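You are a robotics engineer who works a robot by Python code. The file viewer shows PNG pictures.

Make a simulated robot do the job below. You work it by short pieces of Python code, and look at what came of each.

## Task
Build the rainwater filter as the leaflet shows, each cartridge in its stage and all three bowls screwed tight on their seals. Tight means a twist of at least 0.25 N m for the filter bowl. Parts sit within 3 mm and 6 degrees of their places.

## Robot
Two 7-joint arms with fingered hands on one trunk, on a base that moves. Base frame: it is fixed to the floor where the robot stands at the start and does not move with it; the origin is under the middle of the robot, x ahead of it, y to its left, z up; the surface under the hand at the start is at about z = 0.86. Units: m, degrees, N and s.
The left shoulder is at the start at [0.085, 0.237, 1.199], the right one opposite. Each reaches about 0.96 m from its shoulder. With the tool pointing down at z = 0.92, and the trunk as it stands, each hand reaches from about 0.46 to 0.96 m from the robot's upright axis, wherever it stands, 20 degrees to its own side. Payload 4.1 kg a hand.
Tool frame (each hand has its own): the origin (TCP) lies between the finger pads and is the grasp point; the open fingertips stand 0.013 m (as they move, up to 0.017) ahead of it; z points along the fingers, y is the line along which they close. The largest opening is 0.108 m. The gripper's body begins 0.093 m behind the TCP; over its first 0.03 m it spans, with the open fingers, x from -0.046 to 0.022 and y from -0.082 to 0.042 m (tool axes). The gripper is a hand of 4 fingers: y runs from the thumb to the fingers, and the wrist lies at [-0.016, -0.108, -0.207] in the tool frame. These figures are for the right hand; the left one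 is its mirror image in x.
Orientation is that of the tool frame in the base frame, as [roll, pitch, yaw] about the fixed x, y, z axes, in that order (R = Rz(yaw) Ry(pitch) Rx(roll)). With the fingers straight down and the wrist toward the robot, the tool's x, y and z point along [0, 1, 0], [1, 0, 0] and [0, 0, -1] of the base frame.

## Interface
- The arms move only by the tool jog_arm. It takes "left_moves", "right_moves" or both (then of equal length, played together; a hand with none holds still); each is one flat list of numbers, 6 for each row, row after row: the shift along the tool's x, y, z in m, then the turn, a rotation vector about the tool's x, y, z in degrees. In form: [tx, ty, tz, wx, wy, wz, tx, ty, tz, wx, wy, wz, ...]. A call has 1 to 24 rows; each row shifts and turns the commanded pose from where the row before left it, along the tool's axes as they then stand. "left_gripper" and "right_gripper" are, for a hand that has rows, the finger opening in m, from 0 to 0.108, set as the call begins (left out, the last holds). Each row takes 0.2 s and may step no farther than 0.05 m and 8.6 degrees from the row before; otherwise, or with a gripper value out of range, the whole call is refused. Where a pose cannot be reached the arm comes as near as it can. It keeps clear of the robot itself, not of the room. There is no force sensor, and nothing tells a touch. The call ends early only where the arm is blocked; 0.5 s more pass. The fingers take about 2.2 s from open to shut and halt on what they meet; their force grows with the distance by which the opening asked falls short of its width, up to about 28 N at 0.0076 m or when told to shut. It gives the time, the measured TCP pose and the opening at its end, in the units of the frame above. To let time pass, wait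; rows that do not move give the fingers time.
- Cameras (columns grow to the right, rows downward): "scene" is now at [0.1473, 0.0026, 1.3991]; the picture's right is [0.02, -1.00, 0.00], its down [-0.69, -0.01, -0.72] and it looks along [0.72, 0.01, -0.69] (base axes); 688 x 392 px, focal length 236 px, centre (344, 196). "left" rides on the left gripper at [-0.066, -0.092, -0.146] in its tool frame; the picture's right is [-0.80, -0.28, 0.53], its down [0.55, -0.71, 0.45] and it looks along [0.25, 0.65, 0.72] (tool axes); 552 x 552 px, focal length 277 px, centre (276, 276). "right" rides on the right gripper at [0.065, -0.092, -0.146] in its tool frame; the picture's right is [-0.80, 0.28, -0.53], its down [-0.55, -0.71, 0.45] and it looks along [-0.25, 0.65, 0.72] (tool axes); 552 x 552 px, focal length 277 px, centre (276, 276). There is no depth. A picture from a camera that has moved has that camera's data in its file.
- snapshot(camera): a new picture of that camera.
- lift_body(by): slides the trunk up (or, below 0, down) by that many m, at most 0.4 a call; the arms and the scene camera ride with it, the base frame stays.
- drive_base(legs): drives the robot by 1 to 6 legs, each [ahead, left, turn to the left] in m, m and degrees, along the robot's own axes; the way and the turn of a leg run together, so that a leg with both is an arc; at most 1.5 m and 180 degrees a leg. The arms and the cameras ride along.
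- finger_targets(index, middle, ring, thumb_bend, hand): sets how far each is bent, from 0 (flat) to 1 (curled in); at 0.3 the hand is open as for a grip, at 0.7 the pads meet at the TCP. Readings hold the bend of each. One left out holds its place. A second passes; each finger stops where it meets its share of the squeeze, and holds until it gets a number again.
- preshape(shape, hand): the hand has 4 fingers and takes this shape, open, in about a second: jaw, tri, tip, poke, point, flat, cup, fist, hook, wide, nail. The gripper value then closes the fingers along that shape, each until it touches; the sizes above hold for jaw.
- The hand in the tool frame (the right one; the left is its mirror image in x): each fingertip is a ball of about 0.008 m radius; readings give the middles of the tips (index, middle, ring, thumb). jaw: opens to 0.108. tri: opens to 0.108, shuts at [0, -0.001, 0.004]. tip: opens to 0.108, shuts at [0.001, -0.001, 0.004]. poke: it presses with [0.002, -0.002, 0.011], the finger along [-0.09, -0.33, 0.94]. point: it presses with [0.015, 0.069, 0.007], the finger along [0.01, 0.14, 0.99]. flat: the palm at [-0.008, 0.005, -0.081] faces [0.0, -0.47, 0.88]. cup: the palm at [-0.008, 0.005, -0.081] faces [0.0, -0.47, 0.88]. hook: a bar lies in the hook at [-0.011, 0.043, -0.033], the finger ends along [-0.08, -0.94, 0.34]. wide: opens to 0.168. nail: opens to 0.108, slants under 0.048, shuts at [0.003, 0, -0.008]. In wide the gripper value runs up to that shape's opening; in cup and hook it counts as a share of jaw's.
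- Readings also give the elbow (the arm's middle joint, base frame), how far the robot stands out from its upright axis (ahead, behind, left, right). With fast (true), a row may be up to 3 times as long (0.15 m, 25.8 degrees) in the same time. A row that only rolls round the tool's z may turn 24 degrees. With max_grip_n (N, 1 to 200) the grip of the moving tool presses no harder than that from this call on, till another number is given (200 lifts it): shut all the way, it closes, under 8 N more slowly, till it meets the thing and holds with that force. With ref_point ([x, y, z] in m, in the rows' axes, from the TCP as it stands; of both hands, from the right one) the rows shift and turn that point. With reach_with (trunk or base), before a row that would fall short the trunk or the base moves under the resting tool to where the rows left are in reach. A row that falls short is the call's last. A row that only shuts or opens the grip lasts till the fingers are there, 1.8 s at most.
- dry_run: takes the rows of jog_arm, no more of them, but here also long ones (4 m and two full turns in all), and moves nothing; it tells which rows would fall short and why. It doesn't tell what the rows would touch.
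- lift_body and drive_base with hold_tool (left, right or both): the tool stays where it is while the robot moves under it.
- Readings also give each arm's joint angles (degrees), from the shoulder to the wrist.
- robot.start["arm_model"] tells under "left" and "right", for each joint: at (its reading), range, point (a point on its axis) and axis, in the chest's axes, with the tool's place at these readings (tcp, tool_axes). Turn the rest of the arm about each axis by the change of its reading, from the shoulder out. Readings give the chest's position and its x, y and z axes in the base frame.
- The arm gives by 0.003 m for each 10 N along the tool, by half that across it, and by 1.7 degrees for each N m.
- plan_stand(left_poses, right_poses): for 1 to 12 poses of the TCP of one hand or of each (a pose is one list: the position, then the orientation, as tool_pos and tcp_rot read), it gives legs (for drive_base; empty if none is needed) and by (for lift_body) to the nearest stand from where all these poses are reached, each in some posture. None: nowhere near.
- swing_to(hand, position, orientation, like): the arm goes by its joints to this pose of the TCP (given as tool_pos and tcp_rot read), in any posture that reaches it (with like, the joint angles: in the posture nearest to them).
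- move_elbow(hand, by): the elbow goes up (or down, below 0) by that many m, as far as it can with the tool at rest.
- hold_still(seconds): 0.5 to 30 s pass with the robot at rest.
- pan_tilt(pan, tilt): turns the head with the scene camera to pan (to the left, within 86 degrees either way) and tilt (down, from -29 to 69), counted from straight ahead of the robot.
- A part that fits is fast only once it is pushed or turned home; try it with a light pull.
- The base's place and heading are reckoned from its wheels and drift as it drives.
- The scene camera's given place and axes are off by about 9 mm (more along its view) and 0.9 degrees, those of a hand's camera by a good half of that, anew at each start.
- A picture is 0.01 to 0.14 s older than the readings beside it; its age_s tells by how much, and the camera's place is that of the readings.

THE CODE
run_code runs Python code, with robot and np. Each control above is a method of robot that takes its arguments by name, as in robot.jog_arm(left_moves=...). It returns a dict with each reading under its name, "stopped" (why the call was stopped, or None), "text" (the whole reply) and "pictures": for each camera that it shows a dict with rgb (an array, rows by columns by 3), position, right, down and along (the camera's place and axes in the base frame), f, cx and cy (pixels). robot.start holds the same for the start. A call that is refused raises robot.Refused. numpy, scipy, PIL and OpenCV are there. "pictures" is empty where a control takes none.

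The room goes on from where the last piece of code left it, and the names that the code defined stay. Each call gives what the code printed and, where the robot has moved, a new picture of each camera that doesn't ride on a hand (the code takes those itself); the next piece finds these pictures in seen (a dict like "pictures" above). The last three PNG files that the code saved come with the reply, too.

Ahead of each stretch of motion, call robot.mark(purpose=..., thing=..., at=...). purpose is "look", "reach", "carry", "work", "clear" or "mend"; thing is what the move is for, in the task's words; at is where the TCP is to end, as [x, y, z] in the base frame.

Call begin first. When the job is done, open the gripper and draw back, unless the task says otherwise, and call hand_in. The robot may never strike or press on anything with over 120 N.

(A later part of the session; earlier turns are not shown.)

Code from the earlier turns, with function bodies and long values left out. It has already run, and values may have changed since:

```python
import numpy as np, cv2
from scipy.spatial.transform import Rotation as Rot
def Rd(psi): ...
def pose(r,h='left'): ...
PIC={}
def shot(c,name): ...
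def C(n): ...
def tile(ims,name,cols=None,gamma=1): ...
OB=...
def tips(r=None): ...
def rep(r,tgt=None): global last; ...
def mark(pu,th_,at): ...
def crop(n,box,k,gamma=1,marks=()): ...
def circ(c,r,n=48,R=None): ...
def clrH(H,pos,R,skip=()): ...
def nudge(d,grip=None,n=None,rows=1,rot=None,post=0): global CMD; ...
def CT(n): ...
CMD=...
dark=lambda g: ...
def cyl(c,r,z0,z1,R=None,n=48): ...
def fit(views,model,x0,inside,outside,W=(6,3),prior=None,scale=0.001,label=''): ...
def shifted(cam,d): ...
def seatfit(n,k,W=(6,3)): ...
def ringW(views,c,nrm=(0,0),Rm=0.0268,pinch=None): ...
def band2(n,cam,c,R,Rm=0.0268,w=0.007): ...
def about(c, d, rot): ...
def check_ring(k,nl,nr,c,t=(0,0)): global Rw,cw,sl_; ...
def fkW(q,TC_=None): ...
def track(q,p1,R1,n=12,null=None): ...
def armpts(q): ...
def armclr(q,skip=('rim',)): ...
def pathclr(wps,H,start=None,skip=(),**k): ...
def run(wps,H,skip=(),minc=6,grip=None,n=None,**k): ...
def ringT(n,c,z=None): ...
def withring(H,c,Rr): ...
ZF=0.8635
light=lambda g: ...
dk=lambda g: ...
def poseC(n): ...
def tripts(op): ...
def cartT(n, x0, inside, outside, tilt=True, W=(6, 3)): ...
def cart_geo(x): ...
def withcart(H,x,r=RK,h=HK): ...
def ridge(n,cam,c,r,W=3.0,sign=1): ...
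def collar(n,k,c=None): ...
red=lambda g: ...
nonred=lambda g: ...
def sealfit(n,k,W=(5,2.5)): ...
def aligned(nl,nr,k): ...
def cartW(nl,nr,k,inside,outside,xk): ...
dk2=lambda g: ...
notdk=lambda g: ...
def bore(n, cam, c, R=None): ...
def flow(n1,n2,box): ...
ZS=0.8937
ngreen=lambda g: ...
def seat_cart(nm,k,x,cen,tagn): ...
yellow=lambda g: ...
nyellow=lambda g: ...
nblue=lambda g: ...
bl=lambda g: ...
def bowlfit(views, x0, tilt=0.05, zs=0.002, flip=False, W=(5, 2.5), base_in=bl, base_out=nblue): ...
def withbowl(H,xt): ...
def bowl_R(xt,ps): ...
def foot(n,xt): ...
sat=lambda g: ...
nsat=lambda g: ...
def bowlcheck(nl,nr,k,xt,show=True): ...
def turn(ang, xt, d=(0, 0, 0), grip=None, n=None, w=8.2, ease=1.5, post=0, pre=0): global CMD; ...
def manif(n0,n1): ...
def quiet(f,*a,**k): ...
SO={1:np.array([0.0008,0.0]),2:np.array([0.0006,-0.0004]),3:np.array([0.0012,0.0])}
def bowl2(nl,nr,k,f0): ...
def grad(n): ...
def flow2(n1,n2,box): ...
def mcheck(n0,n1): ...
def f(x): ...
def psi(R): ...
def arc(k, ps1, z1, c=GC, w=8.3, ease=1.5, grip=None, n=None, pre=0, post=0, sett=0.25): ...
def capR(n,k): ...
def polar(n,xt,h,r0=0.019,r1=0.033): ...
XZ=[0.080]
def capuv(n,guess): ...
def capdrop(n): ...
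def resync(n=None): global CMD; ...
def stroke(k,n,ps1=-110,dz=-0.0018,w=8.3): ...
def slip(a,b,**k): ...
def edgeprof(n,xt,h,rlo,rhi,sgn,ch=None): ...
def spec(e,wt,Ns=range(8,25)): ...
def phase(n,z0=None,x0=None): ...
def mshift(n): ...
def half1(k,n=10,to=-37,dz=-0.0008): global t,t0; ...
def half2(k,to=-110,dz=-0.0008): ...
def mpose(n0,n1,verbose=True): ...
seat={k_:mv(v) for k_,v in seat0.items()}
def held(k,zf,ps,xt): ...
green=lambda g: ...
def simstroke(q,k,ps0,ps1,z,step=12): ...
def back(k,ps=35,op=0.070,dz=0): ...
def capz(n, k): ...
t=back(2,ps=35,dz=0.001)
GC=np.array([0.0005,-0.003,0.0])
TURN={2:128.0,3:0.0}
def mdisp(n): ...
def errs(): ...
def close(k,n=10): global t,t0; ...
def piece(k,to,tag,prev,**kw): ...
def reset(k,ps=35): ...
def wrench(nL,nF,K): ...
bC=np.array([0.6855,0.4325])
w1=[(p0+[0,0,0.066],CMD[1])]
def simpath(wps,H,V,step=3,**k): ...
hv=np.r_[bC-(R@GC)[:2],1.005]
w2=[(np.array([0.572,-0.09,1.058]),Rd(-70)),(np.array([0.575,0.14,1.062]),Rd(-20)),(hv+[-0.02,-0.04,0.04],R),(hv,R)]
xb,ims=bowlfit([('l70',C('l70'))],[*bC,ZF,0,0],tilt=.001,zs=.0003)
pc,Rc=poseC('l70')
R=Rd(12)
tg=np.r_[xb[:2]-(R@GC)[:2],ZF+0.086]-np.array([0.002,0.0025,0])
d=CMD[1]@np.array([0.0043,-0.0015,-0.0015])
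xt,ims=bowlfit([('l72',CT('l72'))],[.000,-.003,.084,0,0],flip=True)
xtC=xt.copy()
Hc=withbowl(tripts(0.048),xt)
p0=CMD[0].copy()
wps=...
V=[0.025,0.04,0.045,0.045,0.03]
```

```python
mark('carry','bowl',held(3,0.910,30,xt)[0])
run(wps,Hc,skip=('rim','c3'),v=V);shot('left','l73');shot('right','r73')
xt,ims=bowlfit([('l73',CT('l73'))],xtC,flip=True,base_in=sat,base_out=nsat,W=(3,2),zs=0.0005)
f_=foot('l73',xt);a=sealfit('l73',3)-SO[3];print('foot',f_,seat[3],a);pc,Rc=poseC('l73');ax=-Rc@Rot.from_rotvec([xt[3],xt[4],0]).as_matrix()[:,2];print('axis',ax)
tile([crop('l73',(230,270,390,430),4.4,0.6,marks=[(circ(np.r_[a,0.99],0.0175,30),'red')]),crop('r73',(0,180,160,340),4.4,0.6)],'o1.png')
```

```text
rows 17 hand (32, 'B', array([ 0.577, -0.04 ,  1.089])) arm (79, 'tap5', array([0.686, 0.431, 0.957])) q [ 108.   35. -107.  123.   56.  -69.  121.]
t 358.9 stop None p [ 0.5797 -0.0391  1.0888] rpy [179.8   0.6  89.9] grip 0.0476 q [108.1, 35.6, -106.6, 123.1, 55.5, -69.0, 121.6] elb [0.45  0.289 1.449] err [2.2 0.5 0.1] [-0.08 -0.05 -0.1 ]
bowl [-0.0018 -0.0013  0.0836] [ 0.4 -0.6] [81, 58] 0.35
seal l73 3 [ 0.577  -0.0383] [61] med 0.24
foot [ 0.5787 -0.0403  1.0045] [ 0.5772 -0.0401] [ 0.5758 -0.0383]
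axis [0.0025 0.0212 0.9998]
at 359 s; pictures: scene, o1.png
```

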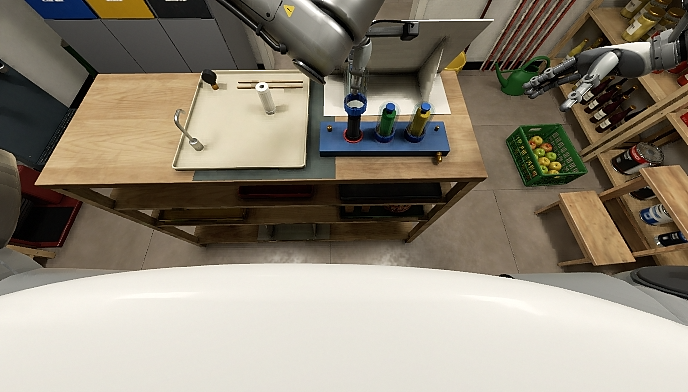

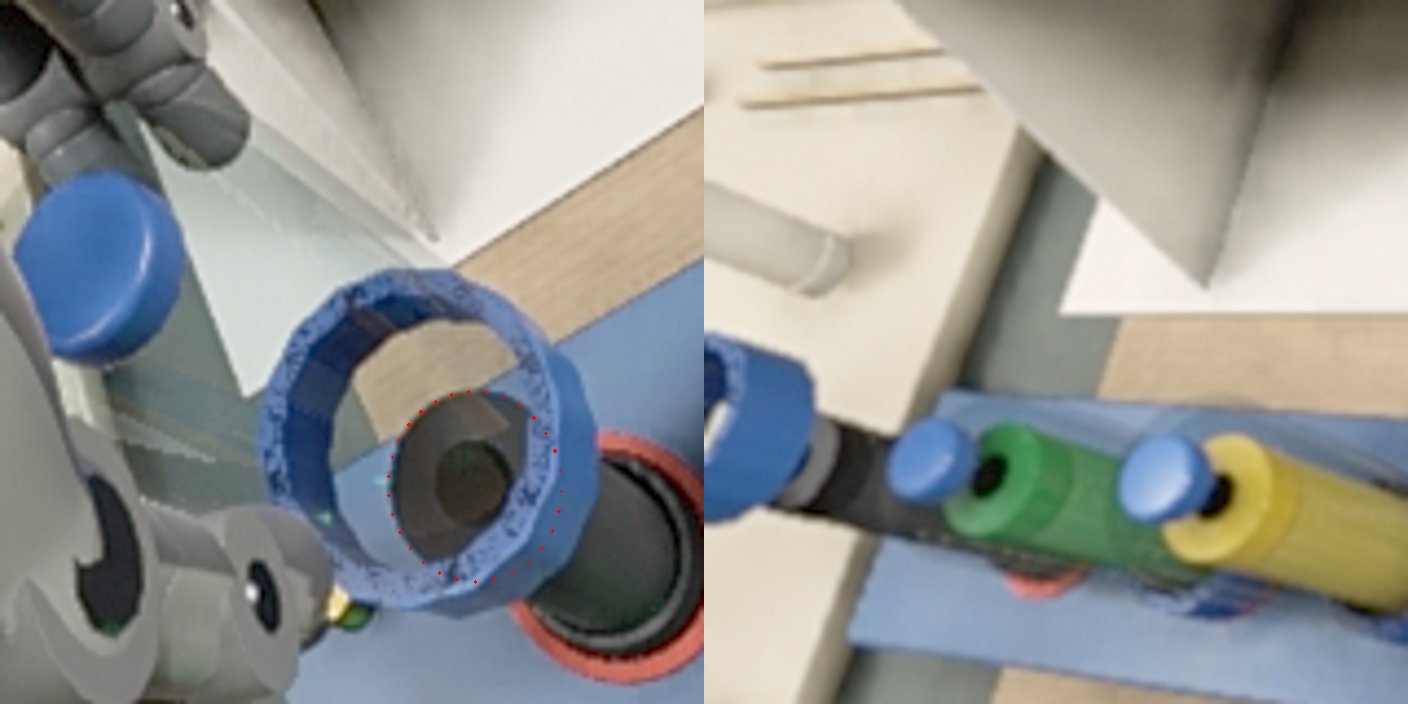

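```python
e=np.r_[a-f_[:2],0];e1=(CMD[0]+CMD[1]@xt[:3]+e)[:2]-seat[3];print(e1)
pA,RA=held(3,0.996,3,xt);pB,RB_=held(3,0.922,33,xt)
wps=[(pA+np.r_[e1,0],RA),(pB+np.r_[0.4*e1,0],RB_)]
simpath(wps,tripts(0.048),[0.008,0.018])
run(wps,tripts(0.048),skip=('c3',),v=[0.008,0.018]);shot('left','l74');shot('right','r74')
xt,f_=bowlcheck('l74','r74',3,xt);a=sealfit('l74',3);print('off mm',((f_[:2]-a+SO[3])*1000).round(2))
simstroke(last['left_joint angles'],3,33,-110,1.005,24)
```

```text
[-0.0037 -0.0002]
2 [ 0.574 -0.039  1.069] 7 [ 107.   32. -107.  121.   58.  -74.  128.] (65, 'c3') (177, 'leaf5')
5 [ 0.575 -0.039  1.021] 27 [ 104.   24. -107.  115.   65.  -83.  144.] (19, 'c3') (132, 'B')
7 [ 0.576 -0.039  1.006] 33 [ 103.   22. -107.  112.   68.  -85.  148.] (8, 'c3') (116, 'B')
rows 8 hand (43, 'B', array([ 0.576, -0.039,  1.006])) arm (116, 'B', array([ 0.576, -0.039,  1.006])) q [ 103.   22. -107.  112.   68.  -85.  148.]
t 361.0 stop None p [ 0.5791 -0.0395  1.0066] rpy [179.8  -0.3 122.9] grip 0.0477 q [102.6, 21.8, -107.4, 112.4, 67.4, -84.6, 148.6] elb [0.469 0.213 1.39 ] err [ 3.3 -0.5  0.9] [-0.3  -0.01 -0.1 ]
bowl [-0.001  -0.0016  0.084 ] [0.5 0.2] [47, 51] 0.28
foot [ 0.5776 -0.0414  0.9224] by reading [ 0.5783 -0.0406  0.9226] tilt [0.2 0.4]
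seal l74 3 [ 0.5763 -0.0396] [54] med 0.24
off mm [ 2.46 -1.76]
33 [ 103.   22. -107.  112.   68.  -84.  148.] elb [0.47  0.212 1.387]
4 [ 102.   29. -112.  119.   49.  -70.  130.] elb [0.467 0.258 1.395]
-24 [ 101.   35. -116.  119.   36.  -50.  110.] elb [0.46  0.304 1.398]
-53 [ 102.   39. -121.  114.   31.  -24.   88.] elb [0.453 0.323 1.41 ]
-81 [ 109.   35. -132.  105.   30.    6.   70.] elb [0.451 0.29  1.44 ]
-110 [ 111.   27. -139.   90.   22.   35.   59.] elb [0.455 0.241 1.441]
at 361 s; pictures: scene, o.png
```

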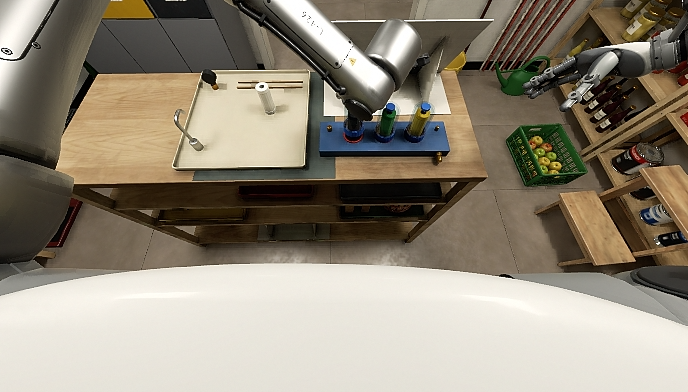

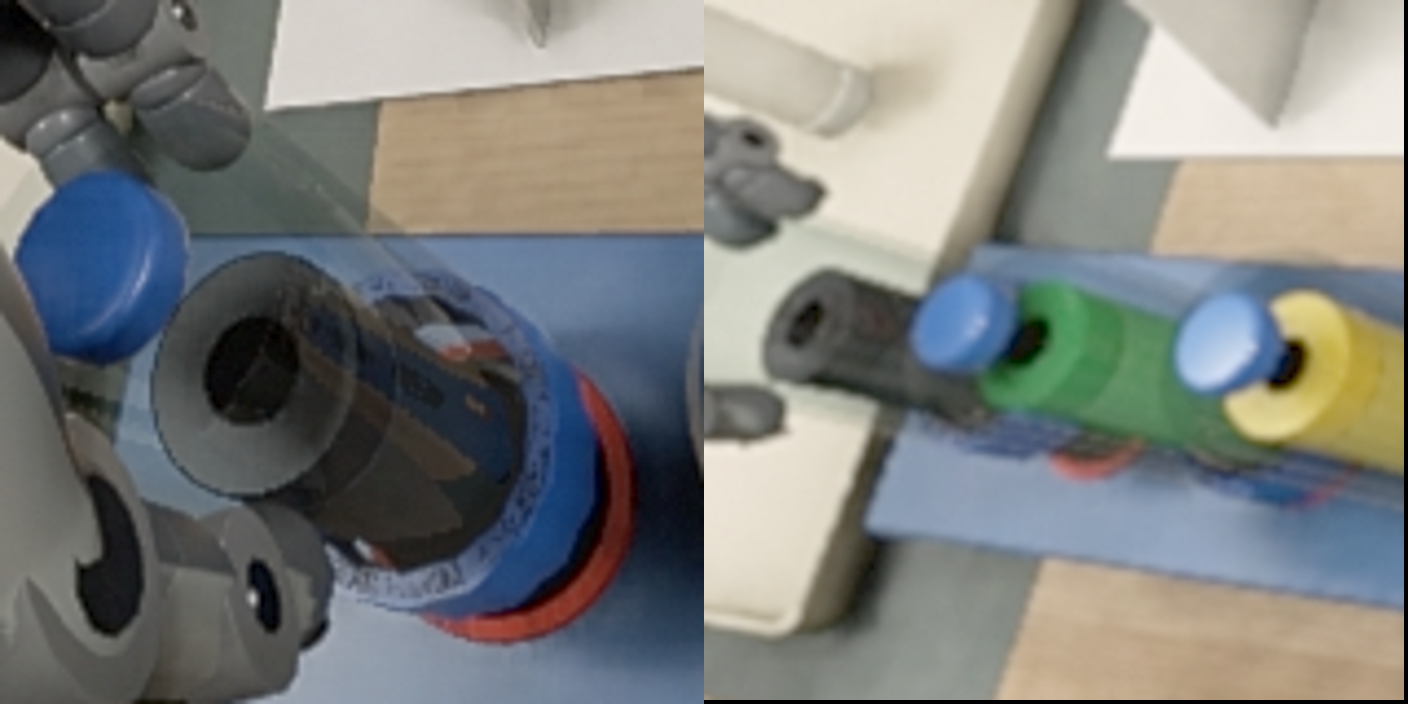

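```python
nudge(np.array([-0.0024,0.0017,-0.008]),rows=2);shot('left','l75');shot('right','r75')
xt,f_=bowlcheck('l75','r75',3,xt);a=sealfit('l75',3);print('off mm',((f_[:2]-a+SO[3])*1000).round(2))
```

```text
t 362.6 stop None p [ 0.5776 -0.0361  0.9973] rpy [179.7  -0.3 122.8] grip 0.0477 q [101.8, 21.7, -108.0, 112.6, 66.4, -84.5, 149.2] elb [0.469 0.213 1.384] err [ 4.3  1.1 -0.4] [-0.24 -0.09 -0.2 ]
moved [-1.5  3.3 -9.3] tips [-0.0097  0.0317  0.005   0.0032 -0.0339  0.0034]
bowl [-0.0012 -0.0016  0.0841] [0.6 0. ] [49, 54] 0.3
foot [ 0.5744 -0.0373  0.9122] by reading [ 0.5771 -0.0374  0.9132] tilt [0.2 0.4]
seal l75 3 [ 0.5754 -0.0377] [55] med 0.36
off mm [0.27 0.43]
at 363 s; pictures: scene, o.png
```

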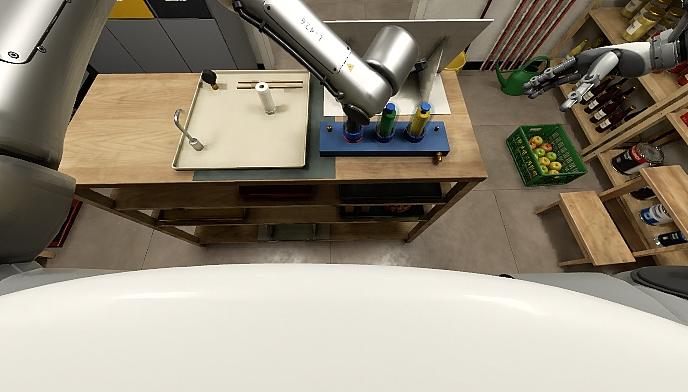

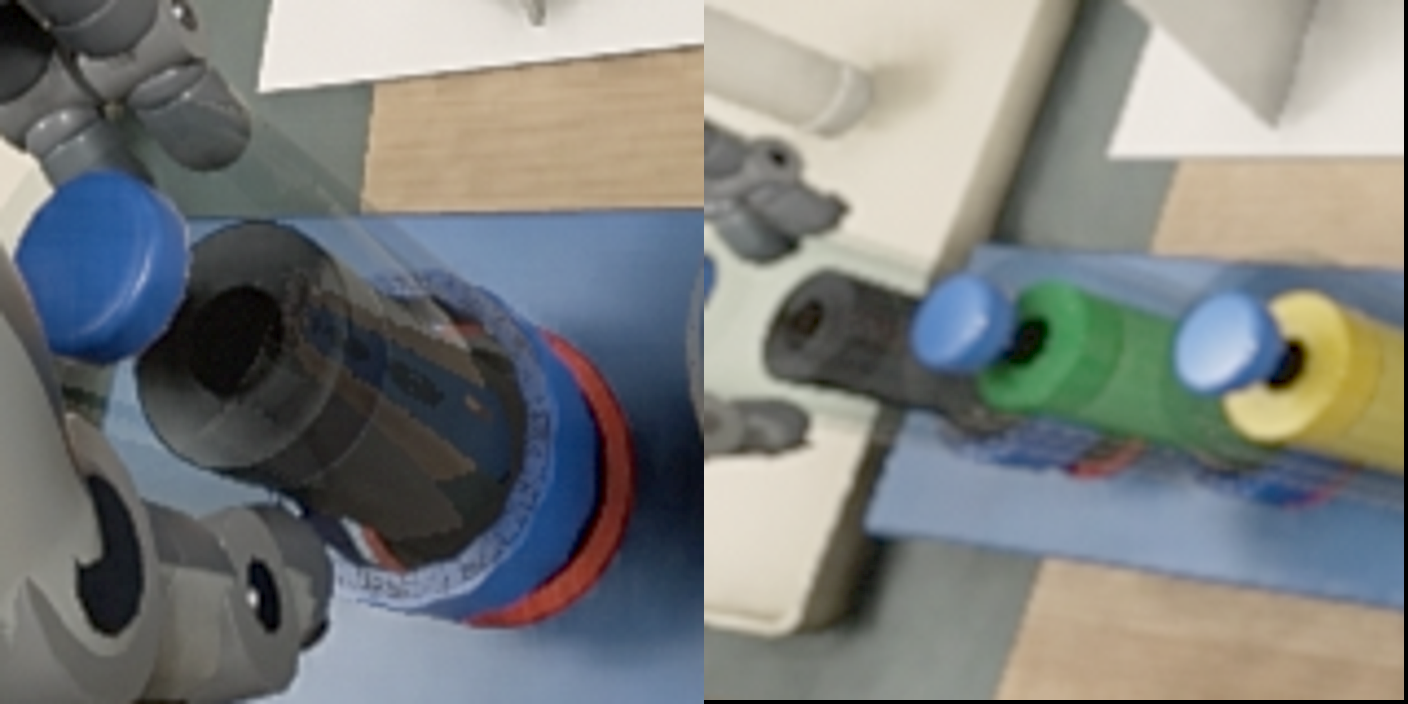

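```python
nudge(np.array([-0.0002,-0.0004,-0.006]),rows=2);shot('left','l76');shot('right','r76')
xt,f_=bowlcheck('l76','r76',3,xt);a=sealfit('l76',3);print('off mm',((f_[:2]-a+SO[3])*1000).round(2))
p,R=CMD;c=p+R@xt[:3];print(c,seat[3]);wps=[]
for t_ in np.linspace(0,1,33)[1:]:
    Q=Rot.from_euler('z',-141*t_,degrees=True).as_matrix();wps.append((c+Q@(p-c),Q@R))
print(pathclr(wps,tripts(0.048),skip=('c3',),w=8.2,ease=1.5,blend=0))
for ps in (-100,-110,-120,-130):
    R=Rd(ps);p=np.r_[seat[3]-(R@GC)[:2],0.983];q=track(last['left_joint angles'],p,Rd(-40),20);q=track(q,p,R,20);print(ps,q.round(),clrH(tripts(0.07),p,R,('c3',)),armclr(q))
```

```text
t 363.5 stop None p [ 0.5767 -0.0382  0.9961] rpy [179.5  -0.3 122.9] grip 0.0477 q [101.5, 21.3, -108.1, 112.3, 66.1, -84.5, 149.4] elb [0.472 0.215 1.38 ] err [ 3.6 -0.5  4.4] [-0.13 -0.26 -0.1 ]
moved [-0.9 -2.  -1.2] tips [-0.0097  0.0317  0.005   0.0029 -0.0344  0.0033]
bowl [-0.0009 -0.0013  0.084 ] [0.5 0.4] [51, 60] 0.25
foot [ 0.5768 -0.0393  0.9101] by reading [ 0.5765 -0.0389  0.912 ] tilt [0.5 0.3]
seal l76 3 [ 0.5774 -0.0381] [46] med 0.36
off mm [ 0.58 -1.13]
[ 0.5725 -0.0381  0.9076] [ 0.5772 -0.0401]
rows 19 hand (19, 'B', array([ 0.573, -0.039,  0.992])) arm (55, 'leaf0', array([ 0.572, -0.039,  0.992])) q [ 107.   29. -136.   90.   16.   32.   63.]
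19
-100 [ 106.   30. -135.   92.   18.   25.   67.] (6, 'B') (58, 'leaf0')
-110 [ 106.   27. -136.   87.   15.   34.   63.] (7, 'B') (42, 'leaf0')
-120 [ 106.   25. -137.   82.   12.   43.   59.] (11, 'B') (27, 'leaf0')
-130 [ 106.   22. -138.   76.   10.   52.   54.] (11, 'B') (11, 'leaf0')
at 364 s; pictures: scene, o.png
```

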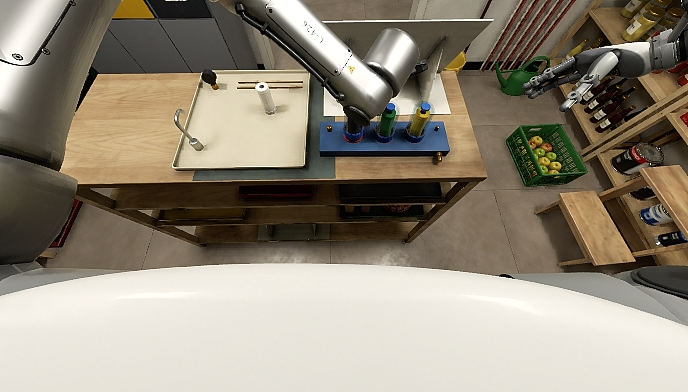

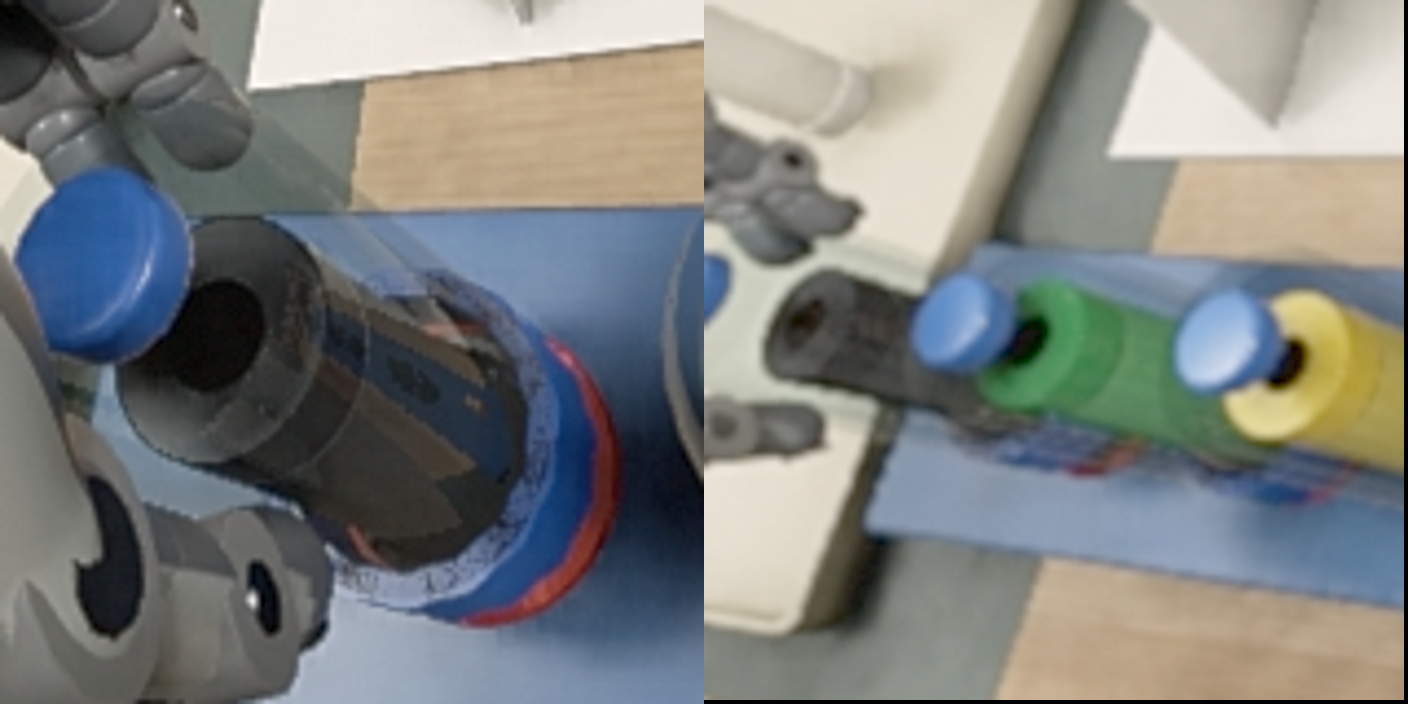

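```python
mark('work','bowl',np.r_[seat[3],0.982])
turn(-141,xt,d=(0,0,0));TURN[3]=141.0;shot('left','l77');shot('right','r77')
xt,f_=bowlcheck('l77','r77',3,xt);a=sealfit('l77',3);print('off mm',((f_[:2]-a+SO[3])*1000).round(2));mpose('r61','r77');print(tips(),poseC('l77')[0])
```

```text
t 367.8 stop None p [ 0.576  -0.0406  0.9935] rpy [179.3  -0.8 -17.9] grip 0.0479 q [105.9, 30.5, -133.7, 89.8, 12.5, 31.3, 65.5] elb [0.462 0.277 1.418] err [ 3.7 -1.7  1.8] [-0.4  -0.13  0.09]
bowl [-0.0013 -0.0013  0.0842] [ 1.1 -0.3] [48, 48] 0.3
foot [ 0.5784 -0.04    0.9085] by reading [ 0.576  -0.0403  0.9093] tilt [ 0.2 -0.7]
seal l77 3 [ 0.5793 -0.0403] [42] med 0.21
off mm [0.26 0.28]
manifold shift mm [-0.35  0.17] turn -0.04 res 0.2 5
[[-0.0096  0.0318  0.005 ]
 [ 0.0093  0.0304  0.004 ]
 [ 0.0279 -0.004  -0.071 ]
 [ 0.0029 -0.034   0.0037]] [ 0.5784 -0.0403  0.9926]
at 368 s; pictures: scene, o.png
```

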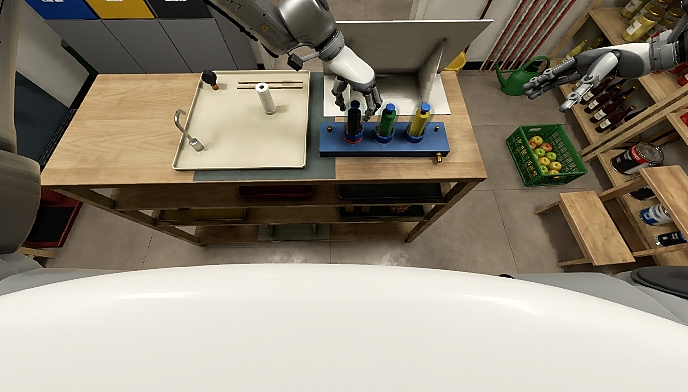

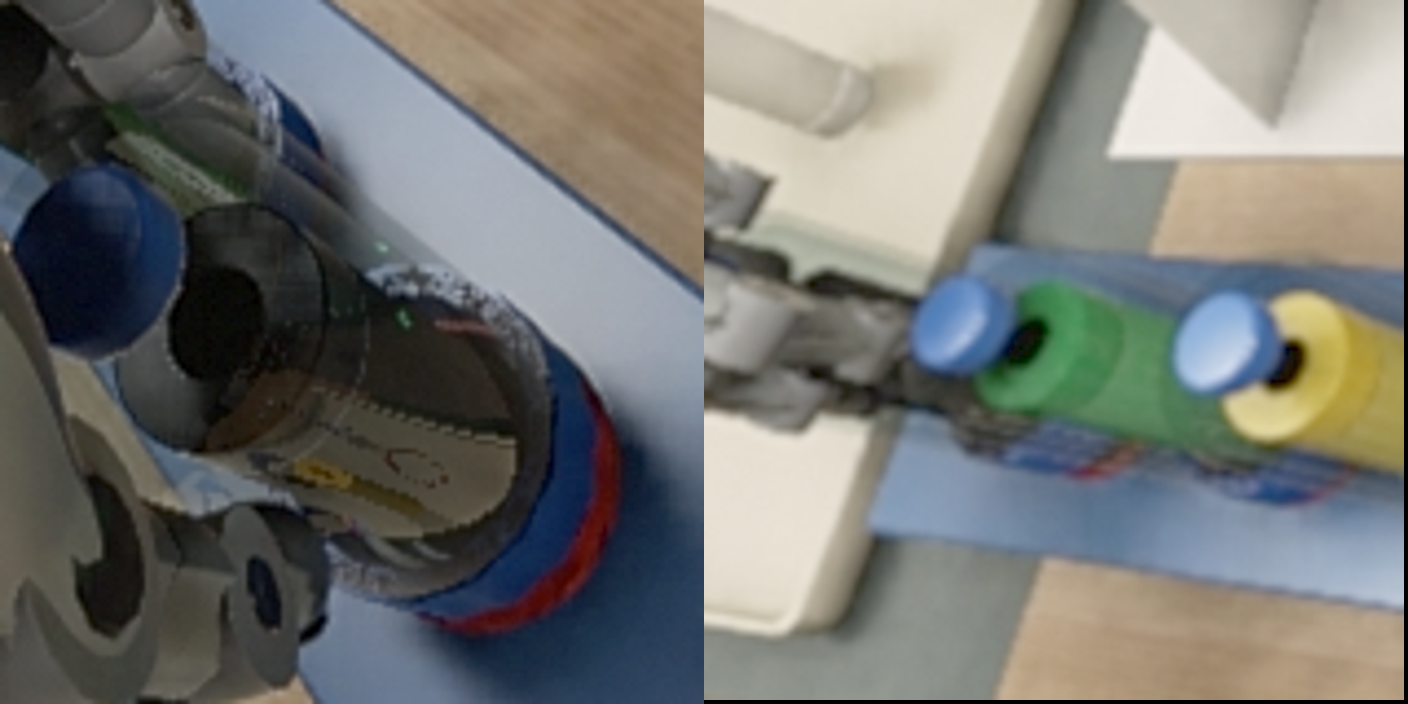

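```python
def gap(n,xt):
    # height of the foot over the manifold, from the seal seen on the bowl's axis
    pc,Rc=poseC(n);f_=pc+Rc@xt[:3]
    x,Ed=quiet(fit,[(n,C(n))],lambda x:cyl(f_[:2],0.0288,x[0]+0.0003,x[0]+0.0027),[ZS],red,nonred,W=(4,2));return round((f_[2]-x[0])*1000,1),len(Ed[0][1])
def reset(k,ps=35):
    tb=quiet(back,k,ps=ps);xt_,f_=quiet(bowlcheck,tb+'c',tb+'rc',k,np.array([0.0,-0.003,XZ[0],0,0]),False);XZ[0]=xt_[2]
    try: g=gap(tb+'c',xt_)
    except Exception as e: g=None
    print(tb,'back: foot',f_.round(4),'gap',g,'in tool',xt_[:3],'elbow',last['left_elbow'][2],last['stopped']);return tb
for n,k_ in (('k14c',2),('k16c',2),('k18c',2),('k20c',2),('k22c',2),('k24c',2),('k26c',2),('k10c',1),('k12c',1)):
    xt_,f_=quiet(bowlcheck,n,n[:-1]+'rc',k_,np.array([0.0,-0.003,0.083 if k_==2 else 0.079,0,0]),False);print(n,f_[2].round(4),gap(n,xt_))
CMD=(np.r_[0.5*(pose(last)[0]+poseC('l77')[0])[:2],CMD[0][2]+0.001],CMD[1]);XZ[0]=0.084
tb=reset(3)
for i in range(2):
    close(3)
    if not piece(3,-108,'b','a'): print('STOP');break
    tb=reset(3)
tile([crop(tb+'c',(230,270,390,430),4.4,0.7),crop(tb+'rc',(0,230,140,370),5,0.55)],'o.png')
```

```text
k14c 0.9089 (np.float64(12.7), 45)
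k16c 0.9083 (np.float64(10.9), 48)
k18c 0.9054 (np.float64(10.6), 43)
k20c 0.9039 (np.float64(9.1), 44)
k22c 0.902 (np.float64(7.8), 44)
k24c 0.903 (np.float64(7.0), 38)
k26c 0.8996 (np.float64(6.5), 39)
k10c 0.9016 (np.float64(5.4), 25)
k12c 0.9011 (np.float64(3.5), 7)
k28 back: foot [ 0.5754 -0.0399  0.9095] gap (np.float64(11.2), 49) in tool [-0.0005 -0.0031  0.0826] elbow 1.3801 None
k29b turned 284 stop None err tool [ 0.6 -0.1 -0.5] yaw -0.5 slip [-2.3, 0.33, 0.22] tips [[0.5, 1.8, 0.3], [-0.3, 1.9, 1.0], [-1.7, 1.7, 0.4]] manifold 0.7 q [107.1, 28.9, -135.8, 89.7, 16.1, 31.9, 63.0]
k30 back: foot [ 0.576  -0.0385  0.9072] gap (np.float64(9.5), 44) in tool [-0.0012 -0.0037  0.0825] elbow 1.3731 None
k31b turned 427 stop None err tool [1.8 0.3 0.3] yaw -0.3 slip [3.0, 0.13, 0.17] tips [[-0.9, -0.7, -0.2], [-0.1, -1.0, -0.5], [0.3, 1.3, -0.5]] manifold 0.6 q [107.4, 28.3, -136.3, 89.5, 16.7, 32.1, 63.1]
k32 back: foot [ 0.5759 -0.0399  0.9052] gap (np.float64(7.5), 42) in tool [ 0.0014 -0.0036  0.0825] elbow 1.3642 None
at 397 s; pictures: scene, o.png
```

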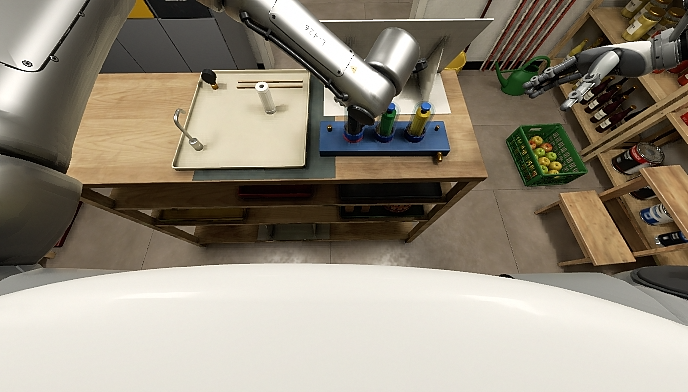

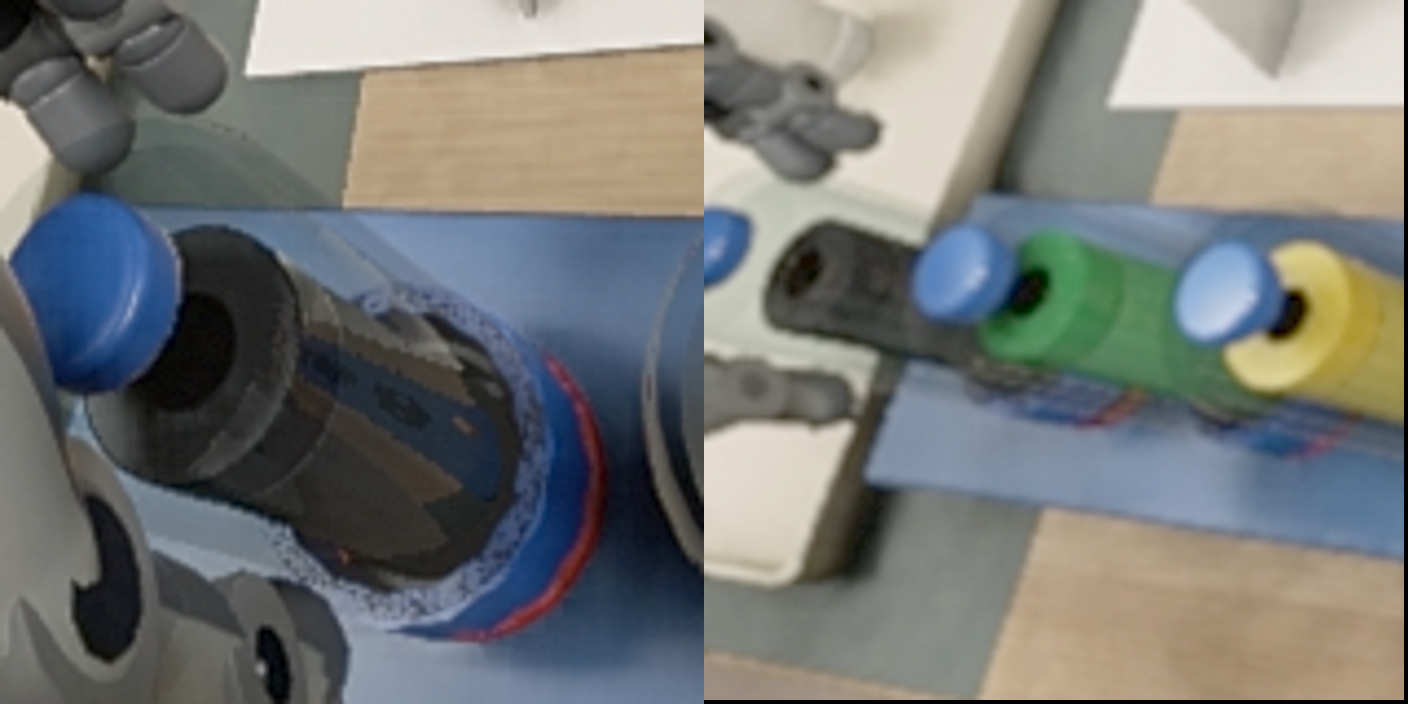

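```python
for i in range(3):
    close(3)
    if not piece(3,-108,'b','a'): print('STOP');break
    tb=reset(3)
tile([crop(tb+'c',(230,270,390,430),4.4,0.7),crop(tb+'rc',(0,230,140,370),5,0.55)],'o.png')
```

```text
k33b turned 570 stop None err tool [-1.8  0.4 -0.1] yaw -0.2 slip [-0.6, 0.32, 0.23] tips [[0.1, 0.7, 0.5], [1.1, 0.4, -1.1], [-0.4, 1.2, -0.3]] manifold 0.4 q [107.5, 28.2, -136.8, 90.3, 18.5, 31.5, 61.4]
k34 back: foot [ 0.5754 -0.0385  0.9051] gap (np.float64(6.6), 35) in tool [ 0.0003 -0.0036  0.0812] elbow 1.3539 None
k35b turned 713 stop None err tool [ 0.8  0.9 -0.7] yaw -0.3 slip [0.6, 0.19, 0.25] tips [[1.1, -1.4, 1.2], [-0.3, -0.7, 0.1], [0.3, 1.8, 0.5]] manifold 0.2 q [107.6, 27.3, -137.5, 89.5, 20.0, 32.3, 60.5]
k36 back: foot [ 0.5757 -0.0391  0.9028] gap (np.float64(6.6), 36) in tool [ 0.0024 -0.0037  0.0812] elbow 1.3511 None
k37b turned 856 stop None err tool [-1.6  0.5 -0. ] yaw -0.7 slip [2.7, 0.21, 0.2] tips [[-0.4, -0.8, 1.4], [0.0, 0.0, 0.0], [-0.1, 2.1, -0.1]] manifold 0.3 q [107.2, 27.3, -137.4, 89.0, 19.0, 32.7, 61.0]
k38 back: foot [ 0.5753 -0.0395  0.9019] gap (np.float64(6.2), 27) in tool [ 0.0018 -0.0038  0.0812] elbow 1.3492 None
at 432 s; pictures: scene, o.png
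```

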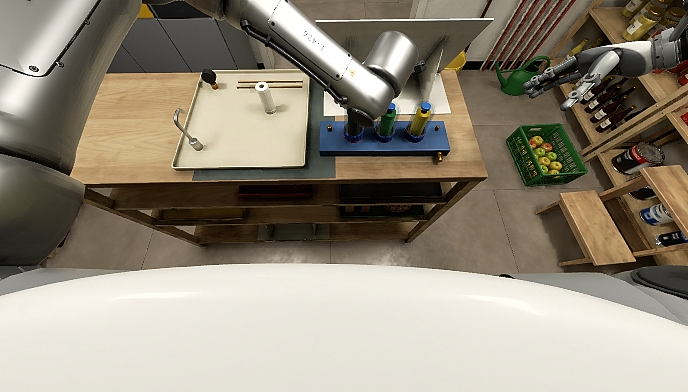

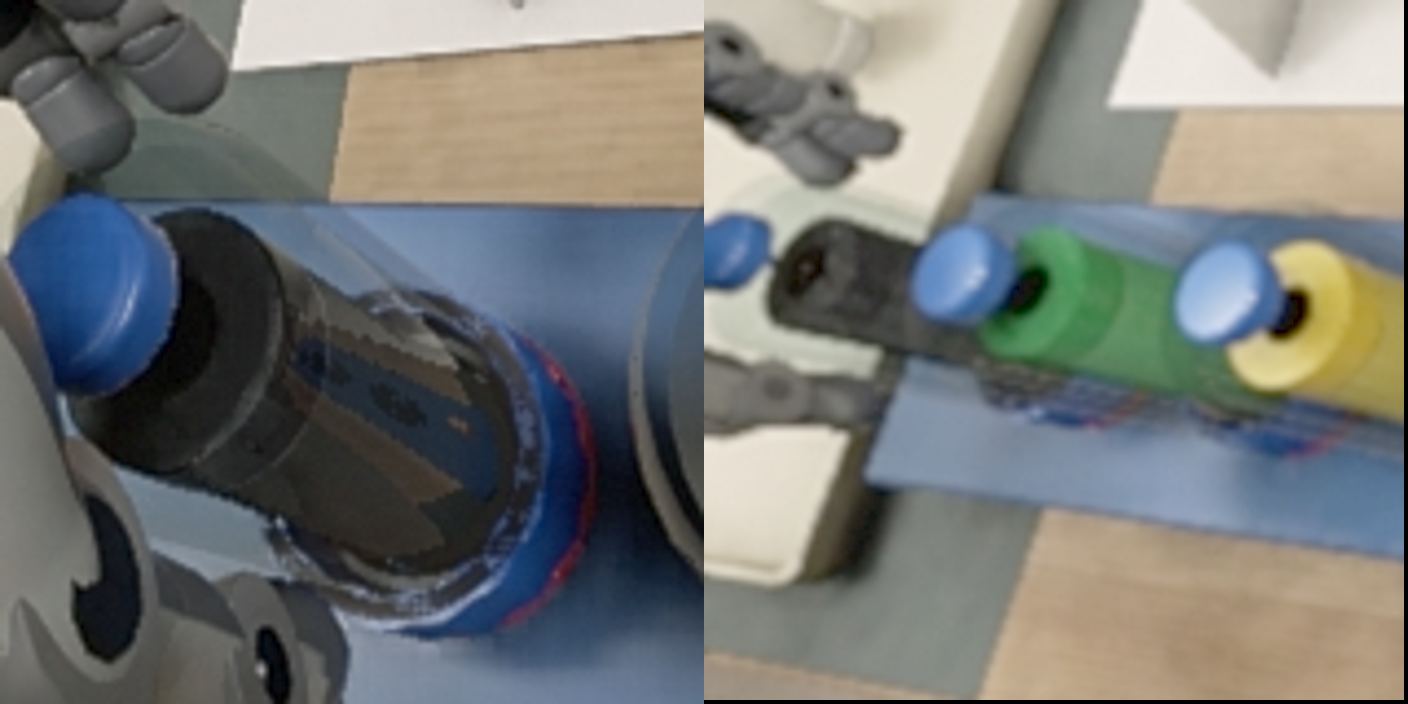

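```python
close(3)
if piece(3,-108,'b','a'): tb=reset(3)
tile([crop(tb+'c',(230,270,390,430),4.4,0.7),crop(tb+'rc',(0,230,140,370),5,0.55)],'o.png')
```

```text
k39b turned 999 stop None err tool [-1.2  0.8 -0.2] yaw -0.3 slip [-1.4, 0.27, 0.23] tips [[0.5, -0.1, -0.3], [0.0, 0.0, 0.0], [0.7, 1.1, -0.5]] manifold 0.2 q [107.5, 27.5, -137.4, 90.0, 19.6, 31.5, 60.4]
k40 back: foot [ 0.5767 -0.0379  0.899 ] gap (np.float64(5.3), 16) in tool [ 0.0016 -0.003   0.081 ] elbow 1.3438 None
at 444 s; pictures: scene, o.png
```

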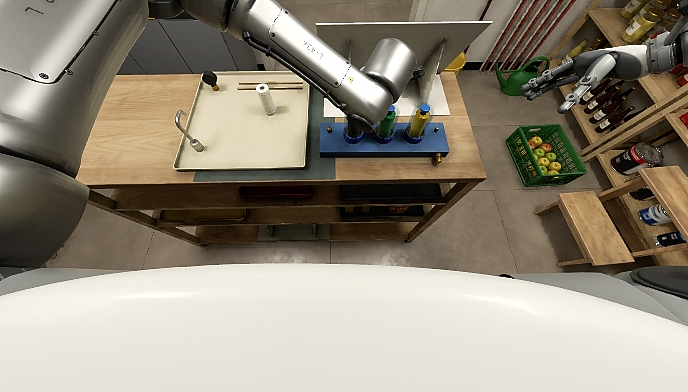

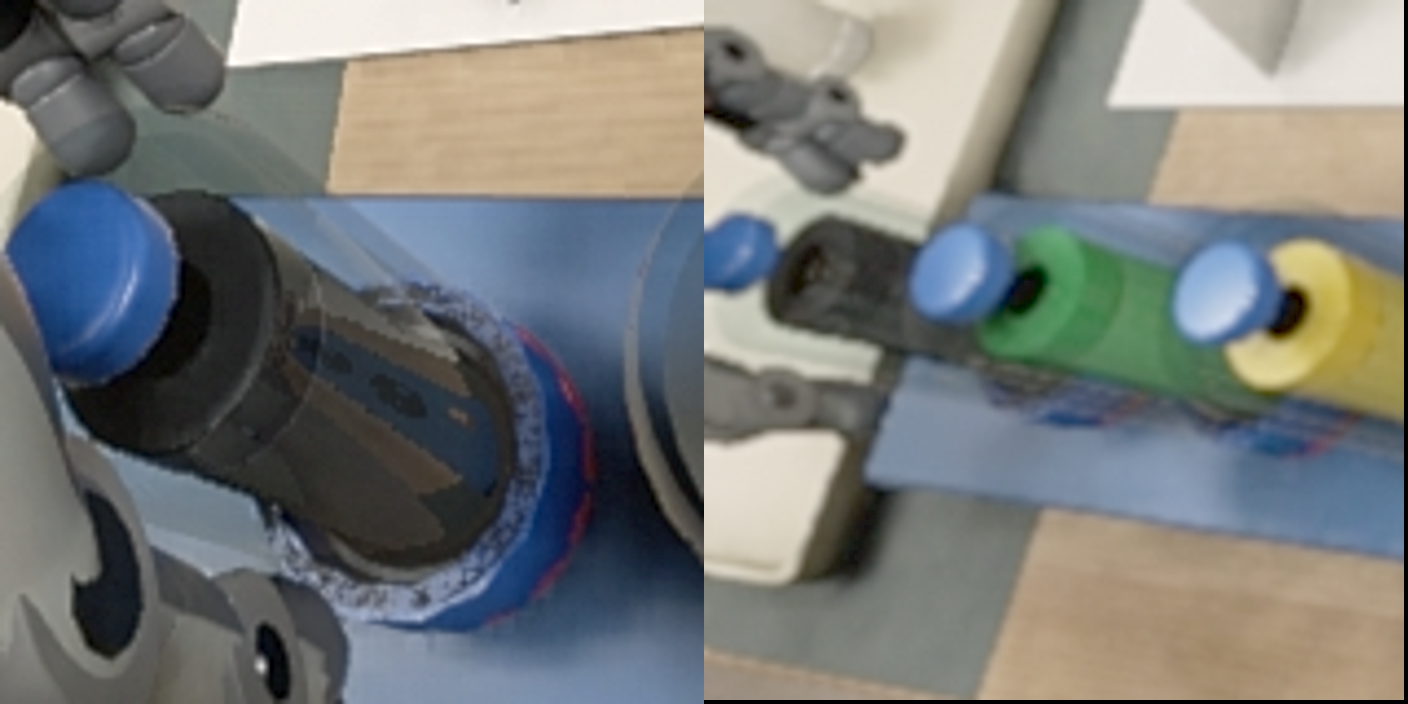

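```python
close(3,n=12);prev='a'
for to,tag in ((-20,'m'),(-42,'n'),(-62,'o'),(-82,'p'),(-100,'q')):
    ok=piece(3,to,tag,prev);prev=tag
    if not ok: break
tile([crop(t+x,(280,315,385,425),6.4,0.55) for x in('a',prev)],'o.png')
```

```text
k41m turned 1054 stop None err tool [-0.4 -0.7 -2. ] yaw -0.1 slip [-0.8, 0.13, 0.19] tips [[-1.1, -1.5, 0.5], [-0.9, -0.5, 0.2], [0.0, 0.0, 0.0]] manifold 0.3 q [95.7, 33.8, -113.5, 117.7, 34.3, -56.3, 110.9]
k41n turned 1076 stop None err tool [-0.5  0.  -2.4] yaw 0.2 slip [0.1, 0.19, 0.16] tips [[-1.1, -1.5, 0.5], [-0.9, -0.5, 0.2], [0.0, 0.0, 0.0]] manifold 0.4 q [95.5, 37.0, -116.6, 114.6, 28.4, -37.4, 94.6]
k41o turned 1096 stop None err tool [-2.4 -0.7 -3. ] yaw 0.6 slip [1.8, 0.16, 0.16] tips [[-1.1, -1.5, 0.5], [1.5, -0.8, -0.3], [0.0, 0.0, 0.0]] manifold 0.2 q [98.2, 37.4, -121.0, 110.2, 29.0, -18.5, 79.2]
at 451 s; pictures: scene, o.png
```

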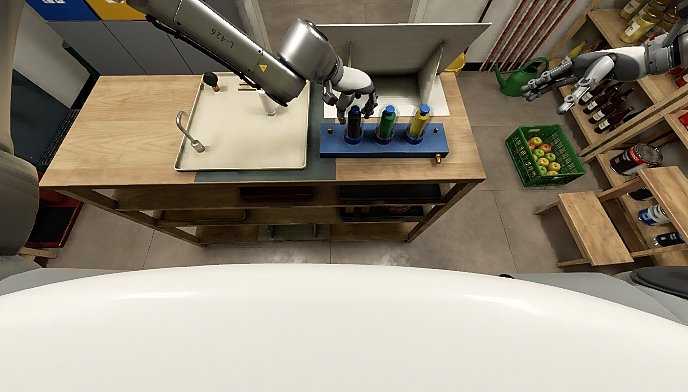

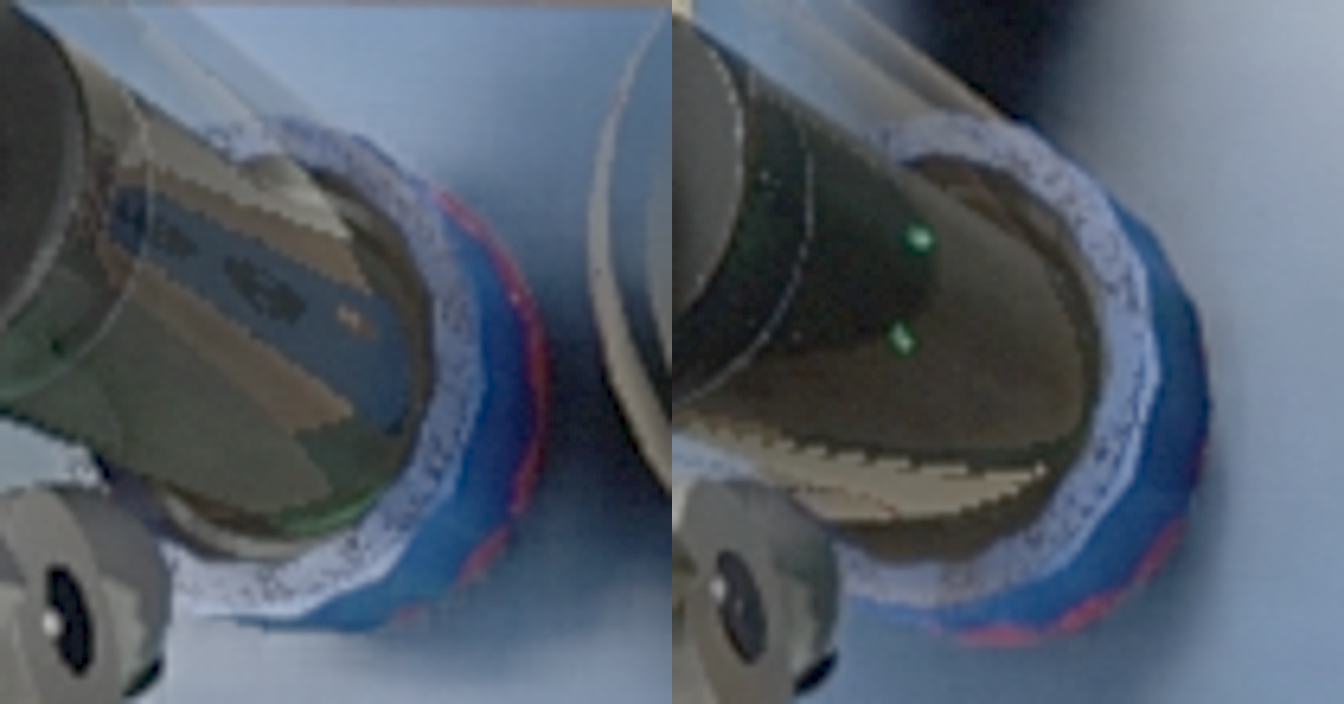

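```python
piece(3,-76,'p','o',grip=0.0,n=17,pre=1,w=5);qL=np.array(last['left_joint angles']);print(tips());mpose('r61',t+'rp')
tile([crop(t+x,(280,315,385,425),6.4,0.55) for x in'op'],'o.png')
```

```text
k41p turned 1110 stop None err tool [-1.7 -0.2 -2.8] yaw 0.6 slip [10.6, 0.16, 0.17] tips [[-0.5, -1.4, 0.0], [-0.4, -2.4, -0.4], [0.0, 0.0, 0.0]] manifold 0.5 q [102.2, 35.2, -127.2, 105.4, 30.1, -2.9, 70.3]
[[-0.0095  0.0278  0.0041]
 [ 0.0094  0.0277  0.0038]
 [ 0.0274 -0.0037 -0.0703]
 [ 0.003  -0.0377  0.0031]]
manifold shift mm [-0.34  0.  ] turn -0.05 res 0.17 5
at 453 s; pictures: scene, o.png
```

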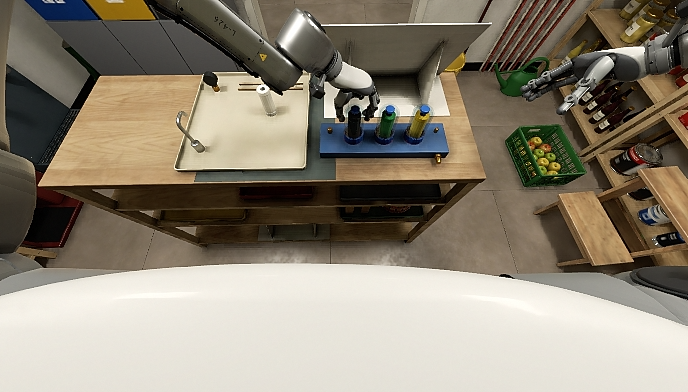

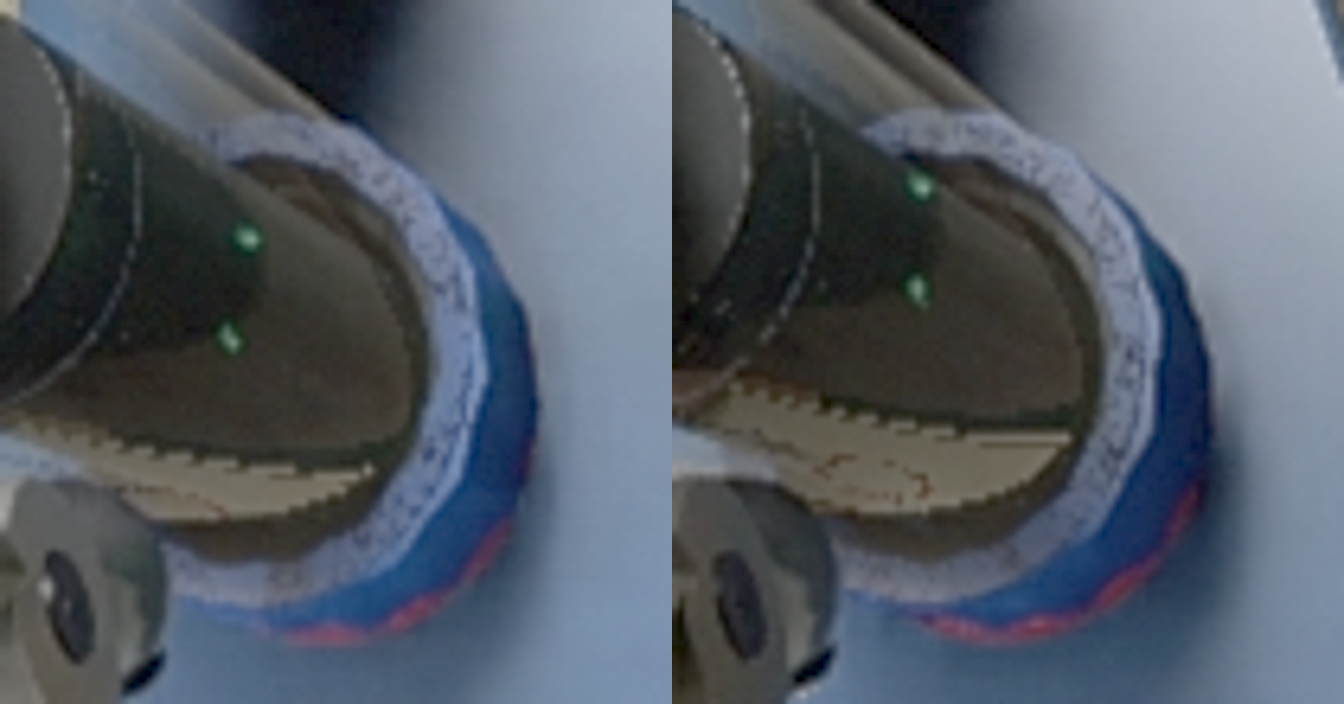

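```python
for x in 'amnop': print(x,PIC[t+x]['read']['left_grip_width'],PIC[t+x]['read']['left_bend'],[round(float(v),2) for v in phase(t+x)],round(psi(poseC(t+x)[1]),2),round(psi(PIC[t+x]['pose'][1]),2))
piece(3,-84,'q','p',grip=0.0,n=26,pre=3,w=4);qL=np.array(last['left_joint angles']);print(tips(),last['left_grip_width']);mpose('r61',t+'rq')
tile([crop(t+x,(280,315,385,425),6.4,0.55) for x in'pq'],'o.png')
```

```text
a 0.05 [0.54, 0.53, 0.96, 0.5] [11.01, 0.13] 34.58 34.5
m 0.0467 [0.54, 0.54, 1.0, 0.5] [-10.66, 0.19] -20.08 -20.1
n 0.0466 [0.54, 0.54, 1.0, 0.5] [-10.81, 0.16] -41.9 -41.8
o 0.0471 [0.54, 0.54, 1.0, 0.5] [9.91, 0.16] -61.32 -61.4
p 0.0467 [0.55, 0.55, 1.0, 0.53] [-0.73, 0.17] -75.32 -75.4
k41q turned 1118 stop None err tool [ 1.3 -1.3 -0.8] yaw 1.8 slip [7.1, 0.17, 0.22] tips [[-0.3, 0.3, -0.1], [0.8, -3.1, -0.3], [0.1, 2.0, -0.1]] manifold 0.5 q [104.3, 33.3, -130.6, 102.4, 29.6, 5.0, 67.2]
[[-0.0093  0.0295  0.004 ]
 [ 0.0106  0.027   0.0039]
 [ 0.0274 -0.0037 -0.0703]
 [ 0.0031 -0.0357  0.003 ]] 0.0425
manifold shift mm [-0.42  0.03] turn -0.04 res 0.11 5
at 454 s; pictures: scene, o.png
```

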